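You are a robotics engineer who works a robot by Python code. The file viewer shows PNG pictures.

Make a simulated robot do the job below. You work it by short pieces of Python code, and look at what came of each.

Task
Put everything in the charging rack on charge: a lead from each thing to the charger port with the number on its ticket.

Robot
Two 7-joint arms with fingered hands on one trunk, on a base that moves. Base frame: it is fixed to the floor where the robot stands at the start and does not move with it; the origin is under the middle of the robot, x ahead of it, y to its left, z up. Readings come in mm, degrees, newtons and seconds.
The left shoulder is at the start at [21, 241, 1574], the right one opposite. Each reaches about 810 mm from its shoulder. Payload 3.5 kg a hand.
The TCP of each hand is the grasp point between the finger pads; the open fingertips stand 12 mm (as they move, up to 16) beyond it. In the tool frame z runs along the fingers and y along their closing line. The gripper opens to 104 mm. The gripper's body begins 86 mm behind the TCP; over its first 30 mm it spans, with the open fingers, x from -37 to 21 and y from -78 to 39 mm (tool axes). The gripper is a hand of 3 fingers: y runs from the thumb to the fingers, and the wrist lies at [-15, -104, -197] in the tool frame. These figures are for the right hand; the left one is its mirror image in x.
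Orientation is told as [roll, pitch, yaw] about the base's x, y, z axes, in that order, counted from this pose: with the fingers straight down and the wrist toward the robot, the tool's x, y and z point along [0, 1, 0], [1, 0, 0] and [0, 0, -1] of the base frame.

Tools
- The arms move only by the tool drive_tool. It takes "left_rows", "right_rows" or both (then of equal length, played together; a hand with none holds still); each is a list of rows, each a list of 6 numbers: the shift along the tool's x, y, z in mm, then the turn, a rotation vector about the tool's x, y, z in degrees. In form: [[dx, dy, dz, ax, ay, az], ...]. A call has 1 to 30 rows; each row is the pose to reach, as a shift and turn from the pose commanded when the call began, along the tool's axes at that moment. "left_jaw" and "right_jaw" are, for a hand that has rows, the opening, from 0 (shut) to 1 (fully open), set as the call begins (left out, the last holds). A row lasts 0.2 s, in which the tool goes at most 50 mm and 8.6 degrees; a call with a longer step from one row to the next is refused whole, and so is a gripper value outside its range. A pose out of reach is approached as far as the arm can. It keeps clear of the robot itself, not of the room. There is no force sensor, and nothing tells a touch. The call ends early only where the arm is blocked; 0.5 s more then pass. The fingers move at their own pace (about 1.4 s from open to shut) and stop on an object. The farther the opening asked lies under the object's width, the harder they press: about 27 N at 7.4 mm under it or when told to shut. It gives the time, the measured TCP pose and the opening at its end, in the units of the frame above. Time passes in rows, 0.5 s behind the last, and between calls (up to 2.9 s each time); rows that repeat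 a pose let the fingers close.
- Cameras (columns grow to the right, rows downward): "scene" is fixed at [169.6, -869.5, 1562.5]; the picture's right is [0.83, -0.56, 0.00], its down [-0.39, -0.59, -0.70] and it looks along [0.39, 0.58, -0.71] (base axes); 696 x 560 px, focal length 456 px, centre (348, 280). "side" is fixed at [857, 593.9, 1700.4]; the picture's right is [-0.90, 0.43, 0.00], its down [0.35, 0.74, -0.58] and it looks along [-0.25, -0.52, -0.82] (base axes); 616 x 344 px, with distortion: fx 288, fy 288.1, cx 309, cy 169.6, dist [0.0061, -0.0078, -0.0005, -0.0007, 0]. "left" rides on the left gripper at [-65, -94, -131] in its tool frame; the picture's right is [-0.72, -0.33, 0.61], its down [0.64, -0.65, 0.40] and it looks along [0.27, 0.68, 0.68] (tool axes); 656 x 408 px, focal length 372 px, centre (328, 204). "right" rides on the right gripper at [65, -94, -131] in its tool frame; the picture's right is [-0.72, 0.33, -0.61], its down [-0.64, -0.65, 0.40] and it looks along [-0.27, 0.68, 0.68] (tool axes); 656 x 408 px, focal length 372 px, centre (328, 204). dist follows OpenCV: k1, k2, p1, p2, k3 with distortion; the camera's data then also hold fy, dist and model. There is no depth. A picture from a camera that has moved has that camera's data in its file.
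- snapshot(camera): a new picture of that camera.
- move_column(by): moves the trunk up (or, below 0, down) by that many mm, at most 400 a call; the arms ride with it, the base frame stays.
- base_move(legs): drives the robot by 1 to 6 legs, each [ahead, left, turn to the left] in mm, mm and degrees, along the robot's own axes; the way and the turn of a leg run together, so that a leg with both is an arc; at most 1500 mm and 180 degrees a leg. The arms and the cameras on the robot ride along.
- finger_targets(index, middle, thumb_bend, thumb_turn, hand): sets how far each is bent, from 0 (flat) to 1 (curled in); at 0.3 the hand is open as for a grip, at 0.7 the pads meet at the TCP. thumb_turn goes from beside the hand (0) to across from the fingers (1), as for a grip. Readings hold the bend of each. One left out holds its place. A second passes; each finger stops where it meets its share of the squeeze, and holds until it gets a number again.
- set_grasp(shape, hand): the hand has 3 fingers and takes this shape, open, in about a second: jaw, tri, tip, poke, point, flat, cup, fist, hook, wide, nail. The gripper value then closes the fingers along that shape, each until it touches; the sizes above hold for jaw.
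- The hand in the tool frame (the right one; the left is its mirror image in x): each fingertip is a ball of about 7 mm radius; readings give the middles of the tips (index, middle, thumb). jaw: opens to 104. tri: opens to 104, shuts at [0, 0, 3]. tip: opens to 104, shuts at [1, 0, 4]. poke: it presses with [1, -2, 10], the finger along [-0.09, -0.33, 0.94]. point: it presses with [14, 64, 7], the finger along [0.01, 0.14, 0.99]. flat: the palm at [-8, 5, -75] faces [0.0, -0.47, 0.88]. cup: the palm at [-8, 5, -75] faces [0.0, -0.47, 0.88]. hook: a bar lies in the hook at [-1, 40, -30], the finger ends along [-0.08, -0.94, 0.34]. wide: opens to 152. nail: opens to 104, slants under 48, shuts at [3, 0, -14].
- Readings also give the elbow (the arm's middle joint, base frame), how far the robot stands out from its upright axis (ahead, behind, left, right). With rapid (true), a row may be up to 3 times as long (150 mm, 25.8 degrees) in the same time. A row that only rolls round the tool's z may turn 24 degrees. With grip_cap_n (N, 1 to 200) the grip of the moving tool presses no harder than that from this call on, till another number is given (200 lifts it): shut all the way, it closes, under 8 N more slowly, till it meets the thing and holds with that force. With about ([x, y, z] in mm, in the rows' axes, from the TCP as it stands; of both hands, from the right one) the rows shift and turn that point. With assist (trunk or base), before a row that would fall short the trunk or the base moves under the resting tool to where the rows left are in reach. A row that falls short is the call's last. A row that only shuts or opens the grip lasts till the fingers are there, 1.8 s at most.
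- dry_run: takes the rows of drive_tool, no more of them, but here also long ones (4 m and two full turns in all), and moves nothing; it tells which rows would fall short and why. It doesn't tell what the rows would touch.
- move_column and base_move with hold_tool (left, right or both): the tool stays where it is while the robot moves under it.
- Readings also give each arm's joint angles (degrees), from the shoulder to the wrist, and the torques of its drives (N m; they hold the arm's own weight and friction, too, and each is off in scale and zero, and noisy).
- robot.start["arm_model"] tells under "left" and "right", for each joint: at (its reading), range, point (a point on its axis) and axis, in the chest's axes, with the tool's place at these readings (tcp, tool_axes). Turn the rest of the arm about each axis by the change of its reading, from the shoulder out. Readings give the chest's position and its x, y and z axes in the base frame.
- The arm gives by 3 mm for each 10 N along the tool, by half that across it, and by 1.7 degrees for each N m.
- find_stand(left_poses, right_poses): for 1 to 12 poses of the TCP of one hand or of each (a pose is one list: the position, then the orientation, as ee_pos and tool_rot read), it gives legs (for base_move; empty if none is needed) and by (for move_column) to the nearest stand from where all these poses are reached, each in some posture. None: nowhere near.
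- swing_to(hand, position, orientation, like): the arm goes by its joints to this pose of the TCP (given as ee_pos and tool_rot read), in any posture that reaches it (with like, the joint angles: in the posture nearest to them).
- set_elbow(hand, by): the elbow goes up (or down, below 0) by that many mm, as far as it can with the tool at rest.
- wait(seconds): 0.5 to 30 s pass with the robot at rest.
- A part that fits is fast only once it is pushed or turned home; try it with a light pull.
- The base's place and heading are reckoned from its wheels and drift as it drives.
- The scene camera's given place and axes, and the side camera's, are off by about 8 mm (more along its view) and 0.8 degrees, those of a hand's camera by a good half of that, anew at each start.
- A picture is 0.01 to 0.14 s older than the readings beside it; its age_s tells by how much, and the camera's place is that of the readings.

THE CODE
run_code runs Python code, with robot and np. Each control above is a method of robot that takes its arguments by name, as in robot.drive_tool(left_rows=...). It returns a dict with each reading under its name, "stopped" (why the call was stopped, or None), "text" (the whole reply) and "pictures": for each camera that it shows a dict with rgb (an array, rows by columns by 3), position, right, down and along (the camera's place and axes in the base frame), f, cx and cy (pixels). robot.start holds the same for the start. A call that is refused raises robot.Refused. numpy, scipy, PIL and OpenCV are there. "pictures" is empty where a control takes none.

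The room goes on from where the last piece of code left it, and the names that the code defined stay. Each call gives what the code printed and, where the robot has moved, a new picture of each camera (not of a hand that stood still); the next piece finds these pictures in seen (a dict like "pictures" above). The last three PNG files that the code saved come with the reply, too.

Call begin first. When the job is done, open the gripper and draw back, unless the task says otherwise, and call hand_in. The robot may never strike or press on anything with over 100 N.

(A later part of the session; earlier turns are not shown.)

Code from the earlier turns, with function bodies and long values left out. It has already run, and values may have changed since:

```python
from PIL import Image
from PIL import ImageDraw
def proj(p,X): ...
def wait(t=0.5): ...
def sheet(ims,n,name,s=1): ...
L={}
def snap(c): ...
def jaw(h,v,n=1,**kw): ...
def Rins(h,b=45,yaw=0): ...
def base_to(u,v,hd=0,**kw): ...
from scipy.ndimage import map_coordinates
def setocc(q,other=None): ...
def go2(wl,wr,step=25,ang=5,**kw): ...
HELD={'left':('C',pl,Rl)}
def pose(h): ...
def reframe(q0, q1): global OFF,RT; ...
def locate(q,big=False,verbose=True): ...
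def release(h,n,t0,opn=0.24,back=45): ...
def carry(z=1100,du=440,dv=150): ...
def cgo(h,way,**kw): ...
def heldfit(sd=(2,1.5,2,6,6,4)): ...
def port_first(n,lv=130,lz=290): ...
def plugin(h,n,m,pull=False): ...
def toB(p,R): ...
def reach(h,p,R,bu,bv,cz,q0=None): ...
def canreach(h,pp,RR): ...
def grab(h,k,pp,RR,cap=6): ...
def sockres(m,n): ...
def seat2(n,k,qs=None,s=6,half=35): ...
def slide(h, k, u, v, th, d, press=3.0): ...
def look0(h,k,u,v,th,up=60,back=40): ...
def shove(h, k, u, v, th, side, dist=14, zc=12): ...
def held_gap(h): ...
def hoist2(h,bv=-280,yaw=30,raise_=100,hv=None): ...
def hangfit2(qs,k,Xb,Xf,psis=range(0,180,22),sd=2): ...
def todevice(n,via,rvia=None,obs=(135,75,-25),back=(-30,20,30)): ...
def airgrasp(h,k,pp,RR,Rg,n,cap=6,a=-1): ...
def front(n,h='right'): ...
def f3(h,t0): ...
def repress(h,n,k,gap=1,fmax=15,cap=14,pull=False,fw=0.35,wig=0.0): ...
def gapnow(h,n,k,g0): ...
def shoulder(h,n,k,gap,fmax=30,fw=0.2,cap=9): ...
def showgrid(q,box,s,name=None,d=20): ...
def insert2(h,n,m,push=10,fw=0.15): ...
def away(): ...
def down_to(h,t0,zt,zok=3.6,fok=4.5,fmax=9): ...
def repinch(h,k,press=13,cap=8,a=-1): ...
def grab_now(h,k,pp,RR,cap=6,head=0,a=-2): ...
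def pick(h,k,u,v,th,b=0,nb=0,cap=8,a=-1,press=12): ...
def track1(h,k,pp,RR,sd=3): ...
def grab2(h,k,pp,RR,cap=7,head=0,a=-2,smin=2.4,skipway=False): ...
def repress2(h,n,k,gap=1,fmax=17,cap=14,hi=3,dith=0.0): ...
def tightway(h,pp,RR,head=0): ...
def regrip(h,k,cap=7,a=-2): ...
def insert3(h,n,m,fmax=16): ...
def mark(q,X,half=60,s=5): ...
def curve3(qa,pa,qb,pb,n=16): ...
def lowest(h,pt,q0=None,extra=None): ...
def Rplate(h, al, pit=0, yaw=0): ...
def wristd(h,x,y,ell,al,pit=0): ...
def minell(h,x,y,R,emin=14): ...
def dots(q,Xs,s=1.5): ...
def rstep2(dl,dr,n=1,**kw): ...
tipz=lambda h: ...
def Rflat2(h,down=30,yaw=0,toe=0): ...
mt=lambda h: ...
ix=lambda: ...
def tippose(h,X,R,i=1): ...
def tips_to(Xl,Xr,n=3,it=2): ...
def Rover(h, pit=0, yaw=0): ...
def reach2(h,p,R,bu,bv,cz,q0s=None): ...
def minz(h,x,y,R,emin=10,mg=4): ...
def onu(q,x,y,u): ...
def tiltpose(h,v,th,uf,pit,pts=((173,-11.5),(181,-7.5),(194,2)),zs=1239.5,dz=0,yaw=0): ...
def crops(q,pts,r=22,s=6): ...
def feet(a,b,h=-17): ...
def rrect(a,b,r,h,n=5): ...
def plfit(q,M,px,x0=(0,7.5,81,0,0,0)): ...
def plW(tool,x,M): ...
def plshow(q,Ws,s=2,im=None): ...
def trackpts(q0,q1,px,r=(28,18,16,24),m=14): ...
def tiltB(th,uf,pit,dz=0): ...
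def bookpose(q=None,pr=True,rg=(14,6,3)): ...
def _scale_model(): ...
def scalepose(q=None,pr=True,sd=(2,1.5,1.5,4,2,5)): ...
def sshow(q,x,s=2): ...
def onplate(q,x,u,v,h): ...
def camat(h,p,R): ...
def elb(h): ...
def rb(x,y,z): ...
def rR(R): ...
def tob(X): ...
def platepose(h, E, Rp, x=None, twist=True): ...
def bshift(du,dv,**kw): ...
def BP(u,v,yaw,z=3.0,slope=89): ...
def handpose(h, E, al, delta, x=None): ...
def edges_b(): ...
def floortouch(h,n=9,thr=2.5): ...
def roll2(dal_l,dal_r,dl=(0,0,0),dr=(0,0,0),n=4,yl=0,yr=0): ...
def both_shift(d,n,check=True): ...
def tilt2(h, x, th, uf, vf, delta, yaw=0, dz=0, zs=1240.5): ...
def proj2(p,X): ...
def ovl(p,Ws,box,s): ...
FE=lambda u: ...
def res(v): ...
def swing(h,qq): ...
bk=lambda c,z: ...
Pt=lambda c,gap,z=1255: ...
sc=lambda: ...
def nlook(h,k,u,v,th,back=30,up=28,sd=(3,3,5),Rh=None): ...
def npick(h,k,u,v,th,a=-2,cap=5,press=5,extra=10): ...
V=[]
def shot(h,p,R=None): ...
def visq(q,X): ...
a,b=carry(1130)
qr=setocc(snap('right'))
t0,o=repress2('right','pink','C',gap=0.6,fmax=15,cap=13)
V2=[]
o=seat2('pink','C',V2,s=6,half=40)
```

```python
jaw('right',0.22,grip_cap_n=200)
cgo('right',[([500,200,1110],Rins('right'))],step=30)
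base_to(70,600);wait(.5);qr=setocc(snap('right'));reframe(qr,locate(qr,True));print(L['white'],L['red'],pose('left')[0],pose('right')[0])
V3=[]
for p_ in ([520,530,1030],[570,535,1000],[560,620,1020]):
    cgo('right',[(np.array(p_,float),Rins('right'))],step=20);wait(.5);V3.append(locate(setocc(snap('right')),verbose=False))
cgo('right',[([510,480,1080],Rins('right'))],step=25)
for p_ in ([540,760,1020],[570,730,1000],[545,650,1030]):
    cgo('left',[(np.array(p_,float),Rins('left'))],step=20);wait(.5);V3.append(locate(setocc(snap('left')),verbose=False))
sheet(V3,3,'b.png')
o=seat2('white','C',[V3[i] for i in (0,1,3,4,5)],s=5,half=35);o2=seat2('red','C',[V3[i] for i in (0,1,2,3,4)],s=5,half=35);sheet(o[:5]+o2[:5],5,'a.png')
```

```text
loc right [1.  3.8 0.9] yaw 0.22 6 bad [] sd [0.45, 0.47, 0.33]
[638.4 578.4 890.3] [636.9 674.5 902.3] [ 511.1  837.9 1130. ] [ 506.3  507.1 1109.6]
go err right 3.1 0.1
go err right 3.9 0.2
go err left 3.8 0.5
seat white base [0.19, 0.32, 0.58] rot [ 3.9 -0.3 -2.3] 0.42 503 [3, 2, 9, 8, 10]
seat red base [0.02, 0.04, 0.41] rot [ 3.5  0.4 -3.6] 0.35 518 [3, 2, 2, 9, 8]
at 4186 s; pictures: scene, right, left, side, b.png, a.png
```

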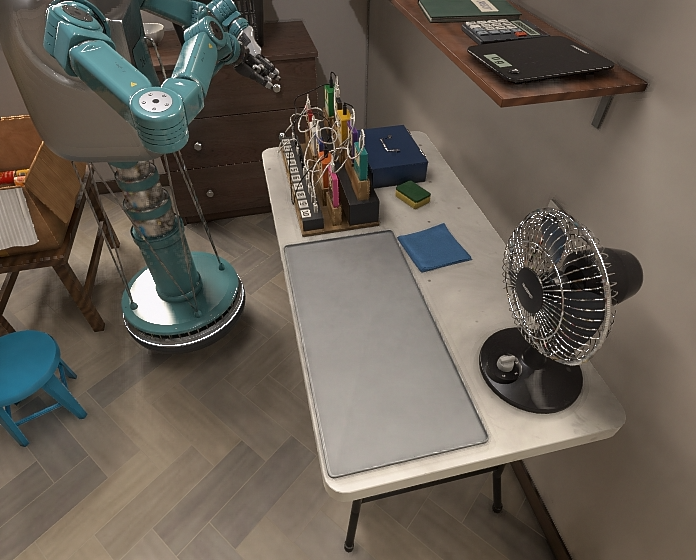

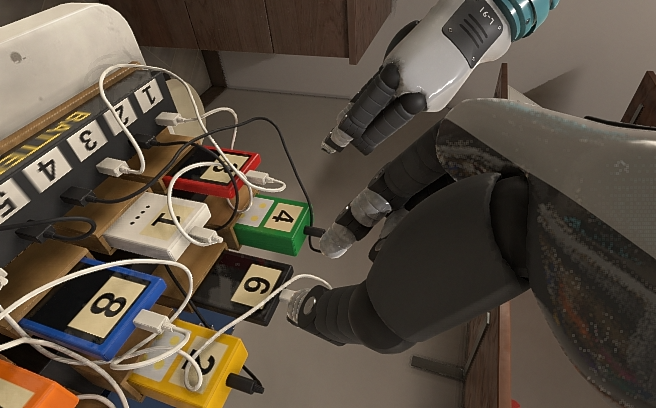

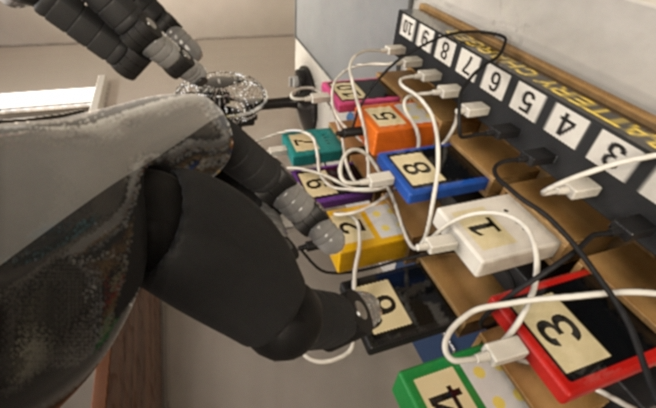

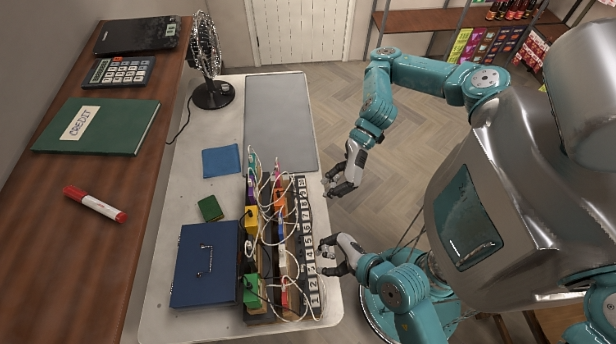

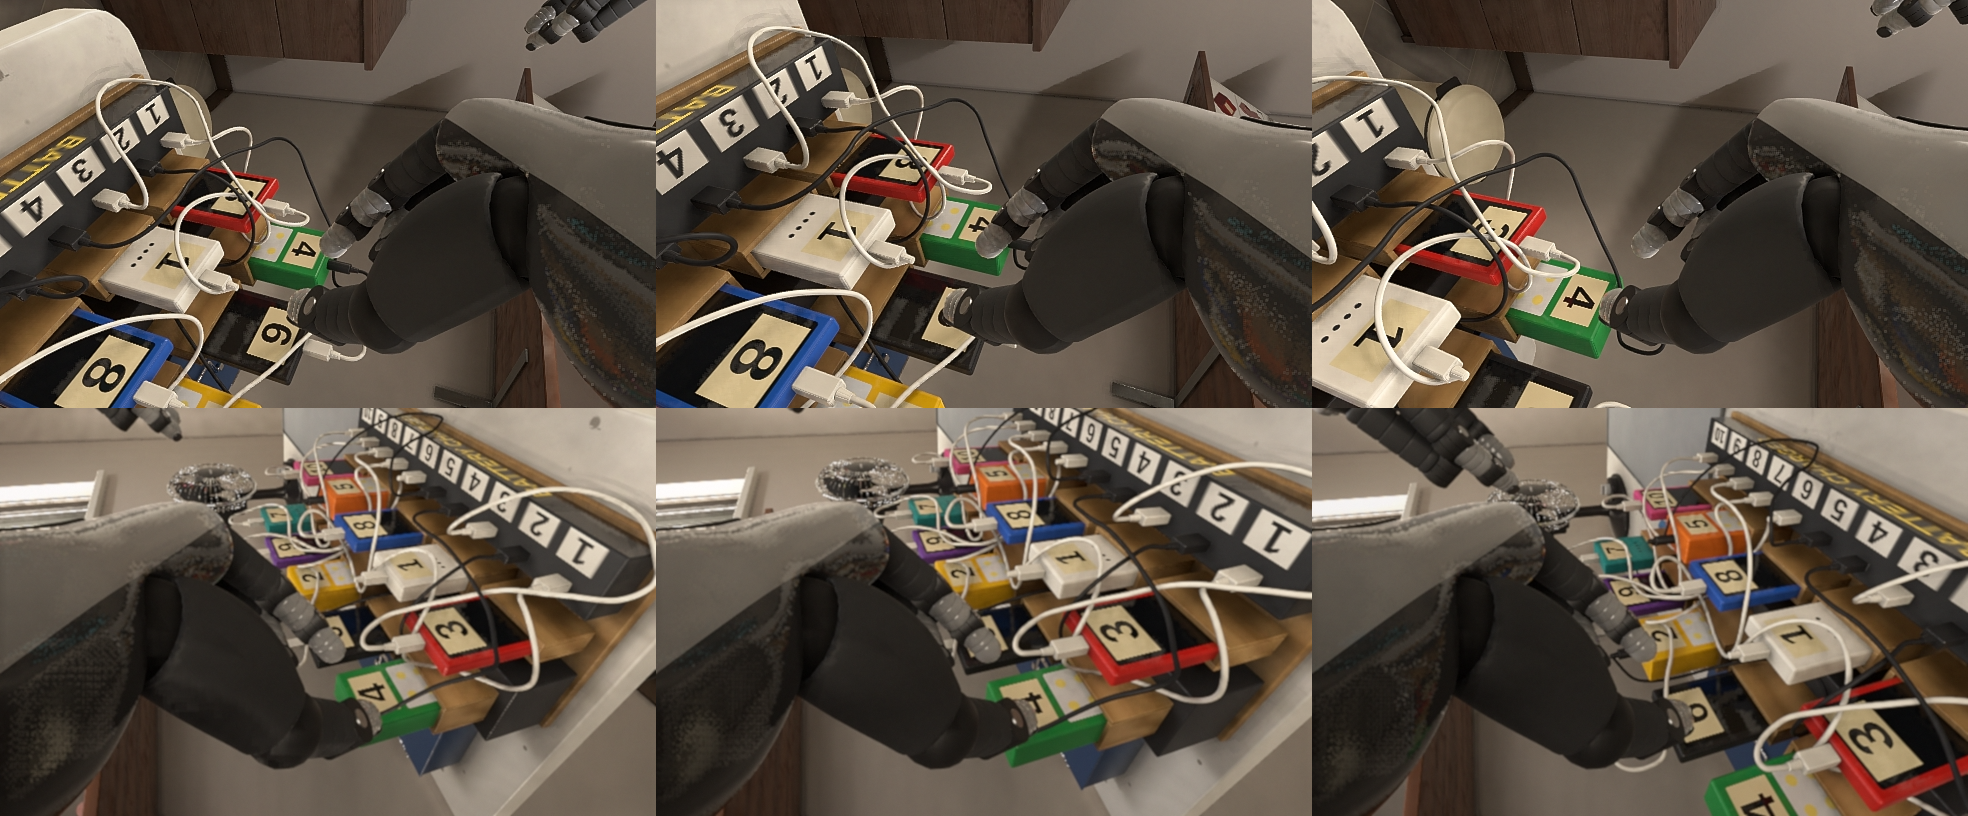

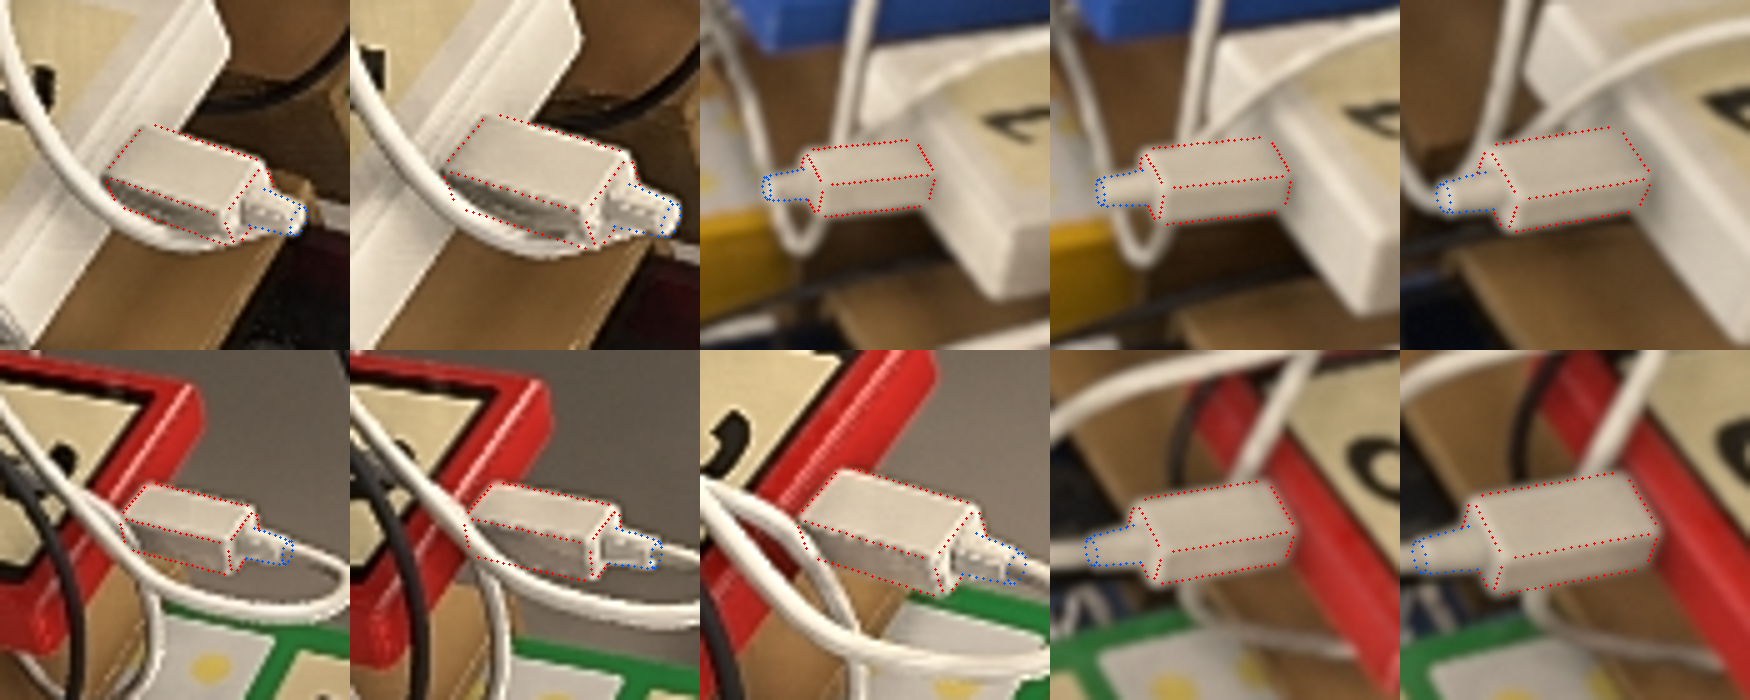

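```python
a,b=carry(1130);go2([(pose('left')[0]+[-30,20,60],Rins('left')),a],[(pose('right')[0]+[0,-10,20],Rins('right')),b],step=30)
# tickets upright
def upright(q,n,du=-9):
    X=L[n]+[du,0,-28];c=proj(q,X);ex=proj(q,X+[0,-1,0])-c;ez=proj(q,X+[0,0,-1])-c
    yy,xx=np.mgrid[-35:35:0.3,-40:40:0.3];P_=(X+np.stack([0*xx,-xx,-yy],-1).reshape(-1,3));uv=proj(q,P_)
    im=np.stack([map_coordinates(q['rgb'][...,i].astype(float),[uv[:,1],uv[:,0]],order=1) for i in range(3)],-1).reshape(xx.shape+(3,)).astype(np.uint8)
    im=Image.fromarray(im);ImageDraw.Draw(im).text((3,3),n,fill=(255,255,0));return im
pick_={'green':V[15],'black':V[10],'yellow':V[6],'purple':V[8],'teal':V[4],'red':V3[4],'white':V3[1],'blue':V[8],'orange':V[6],'pink':V2[0]}
sheet([upright(q,n) for n,q in pick_.items()],5,'b.png')
base_to(30,450)
jaw('left',1.0,n=3,grip_cap_n=200);jaw('right',1.0,n=3,grip_cap_n=200);wait(3)
s0=robot.start['pictures'];sheet([Image.fromarray(s0['scene']['rgb']),Image.fromarray(snap('scene')['rgb'])],2,'a.png')
sheet([Image.fromarray(s0['side']['rgb']).resize((924,516)),Image.fromarray(snap('side')['rgb']).resize((924,516))],2,'c.png')
```

```text
at 4205 s; pictures: scene, right, left, side, b.png, a.png, c.png
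```

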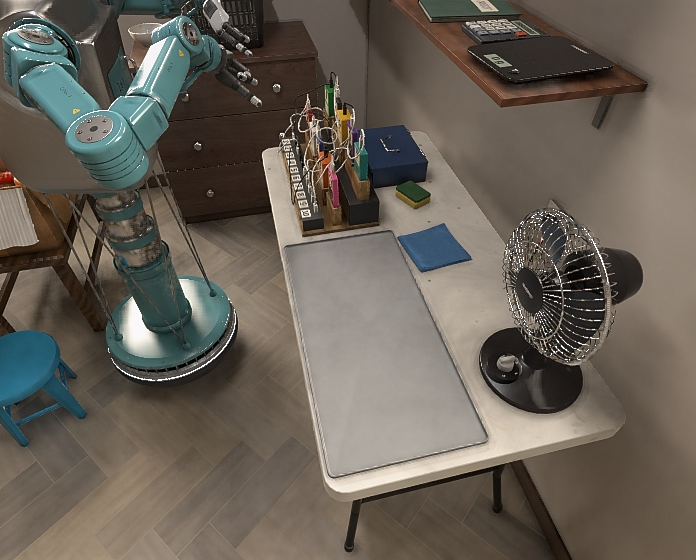

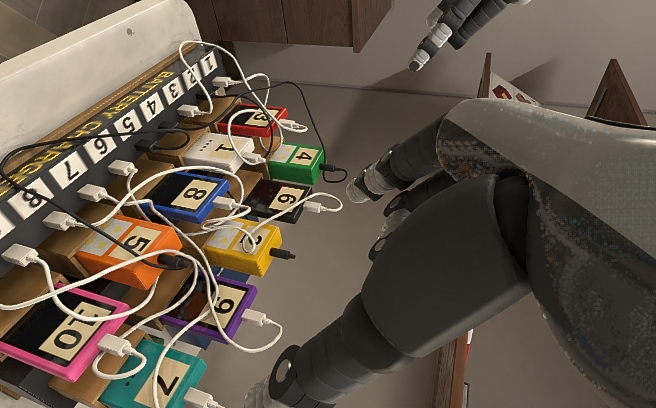

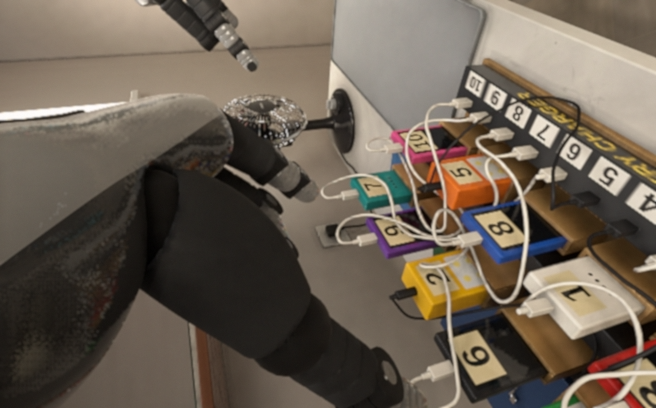

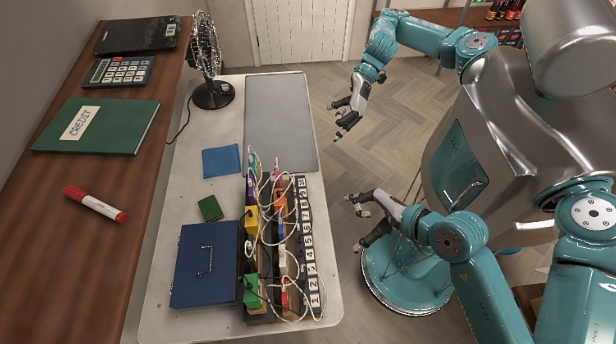

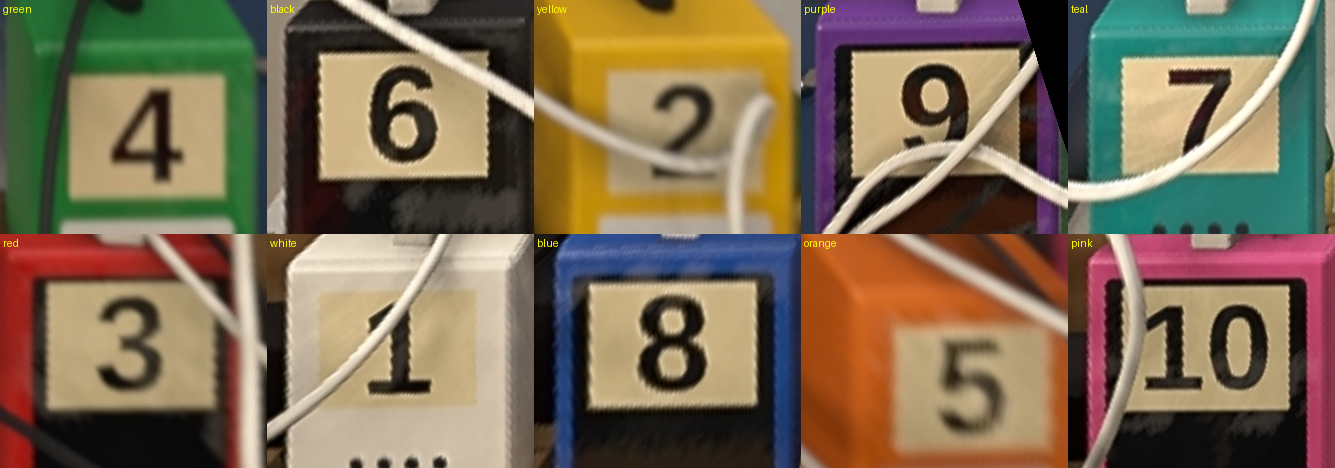

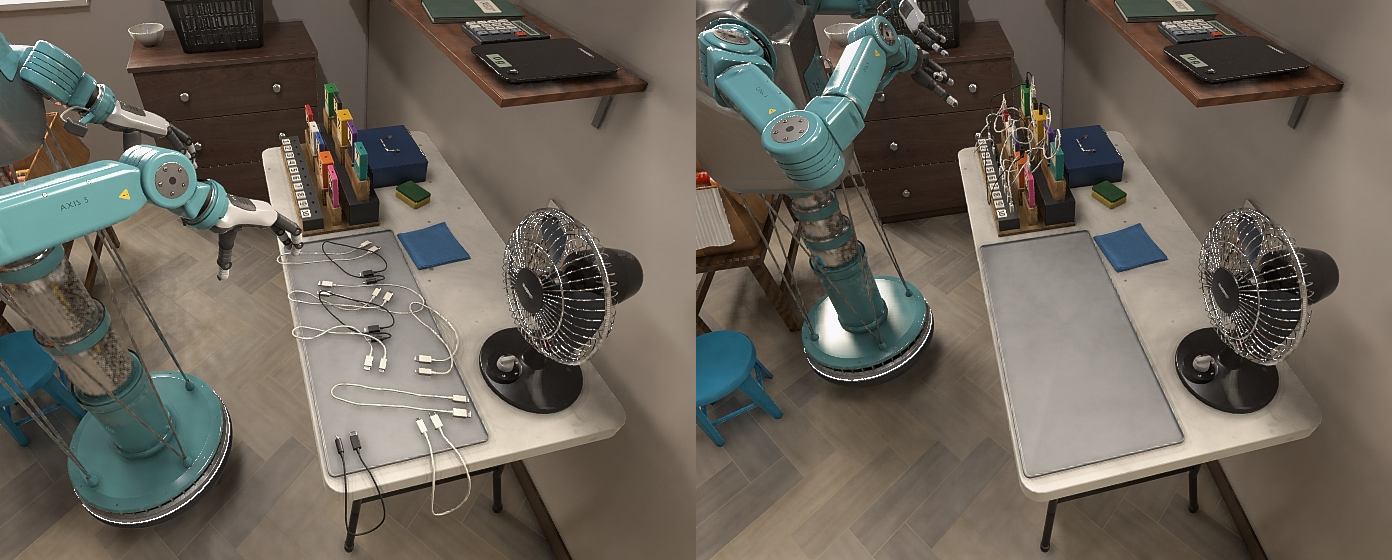

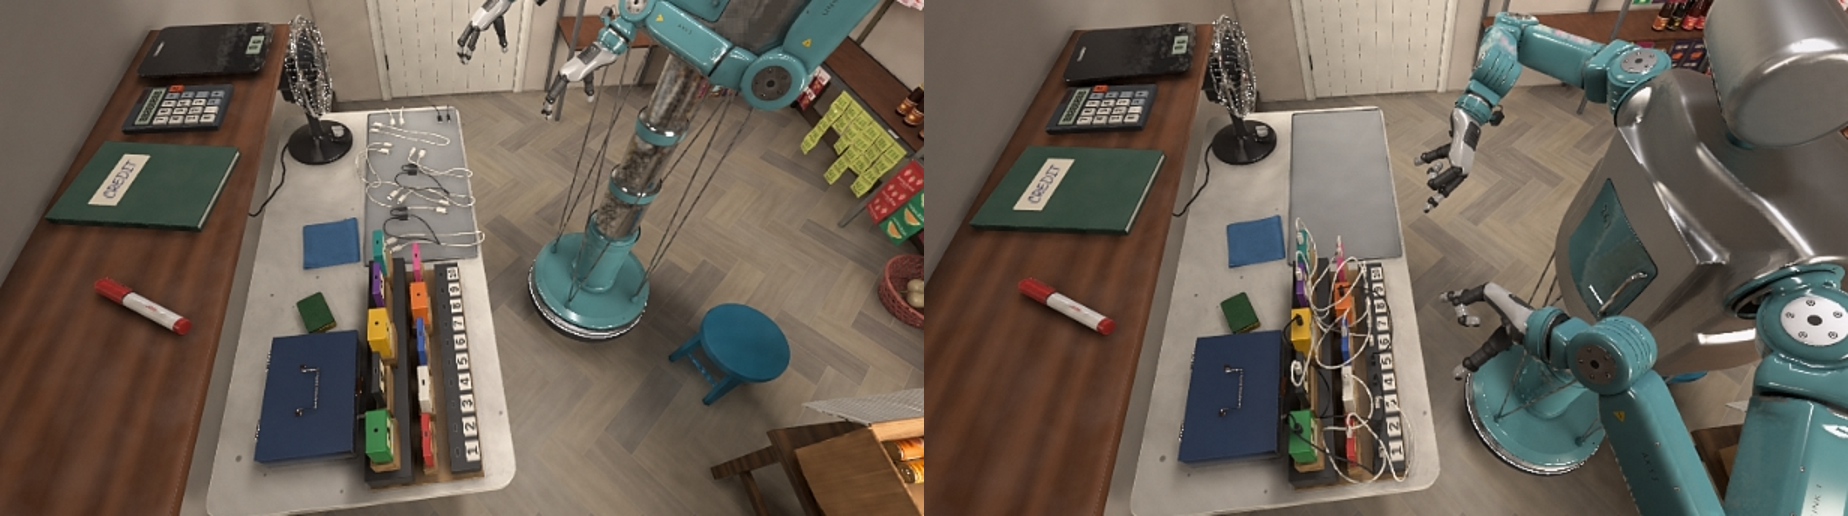

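Request:
hand_in()

```text
Handed in.
```

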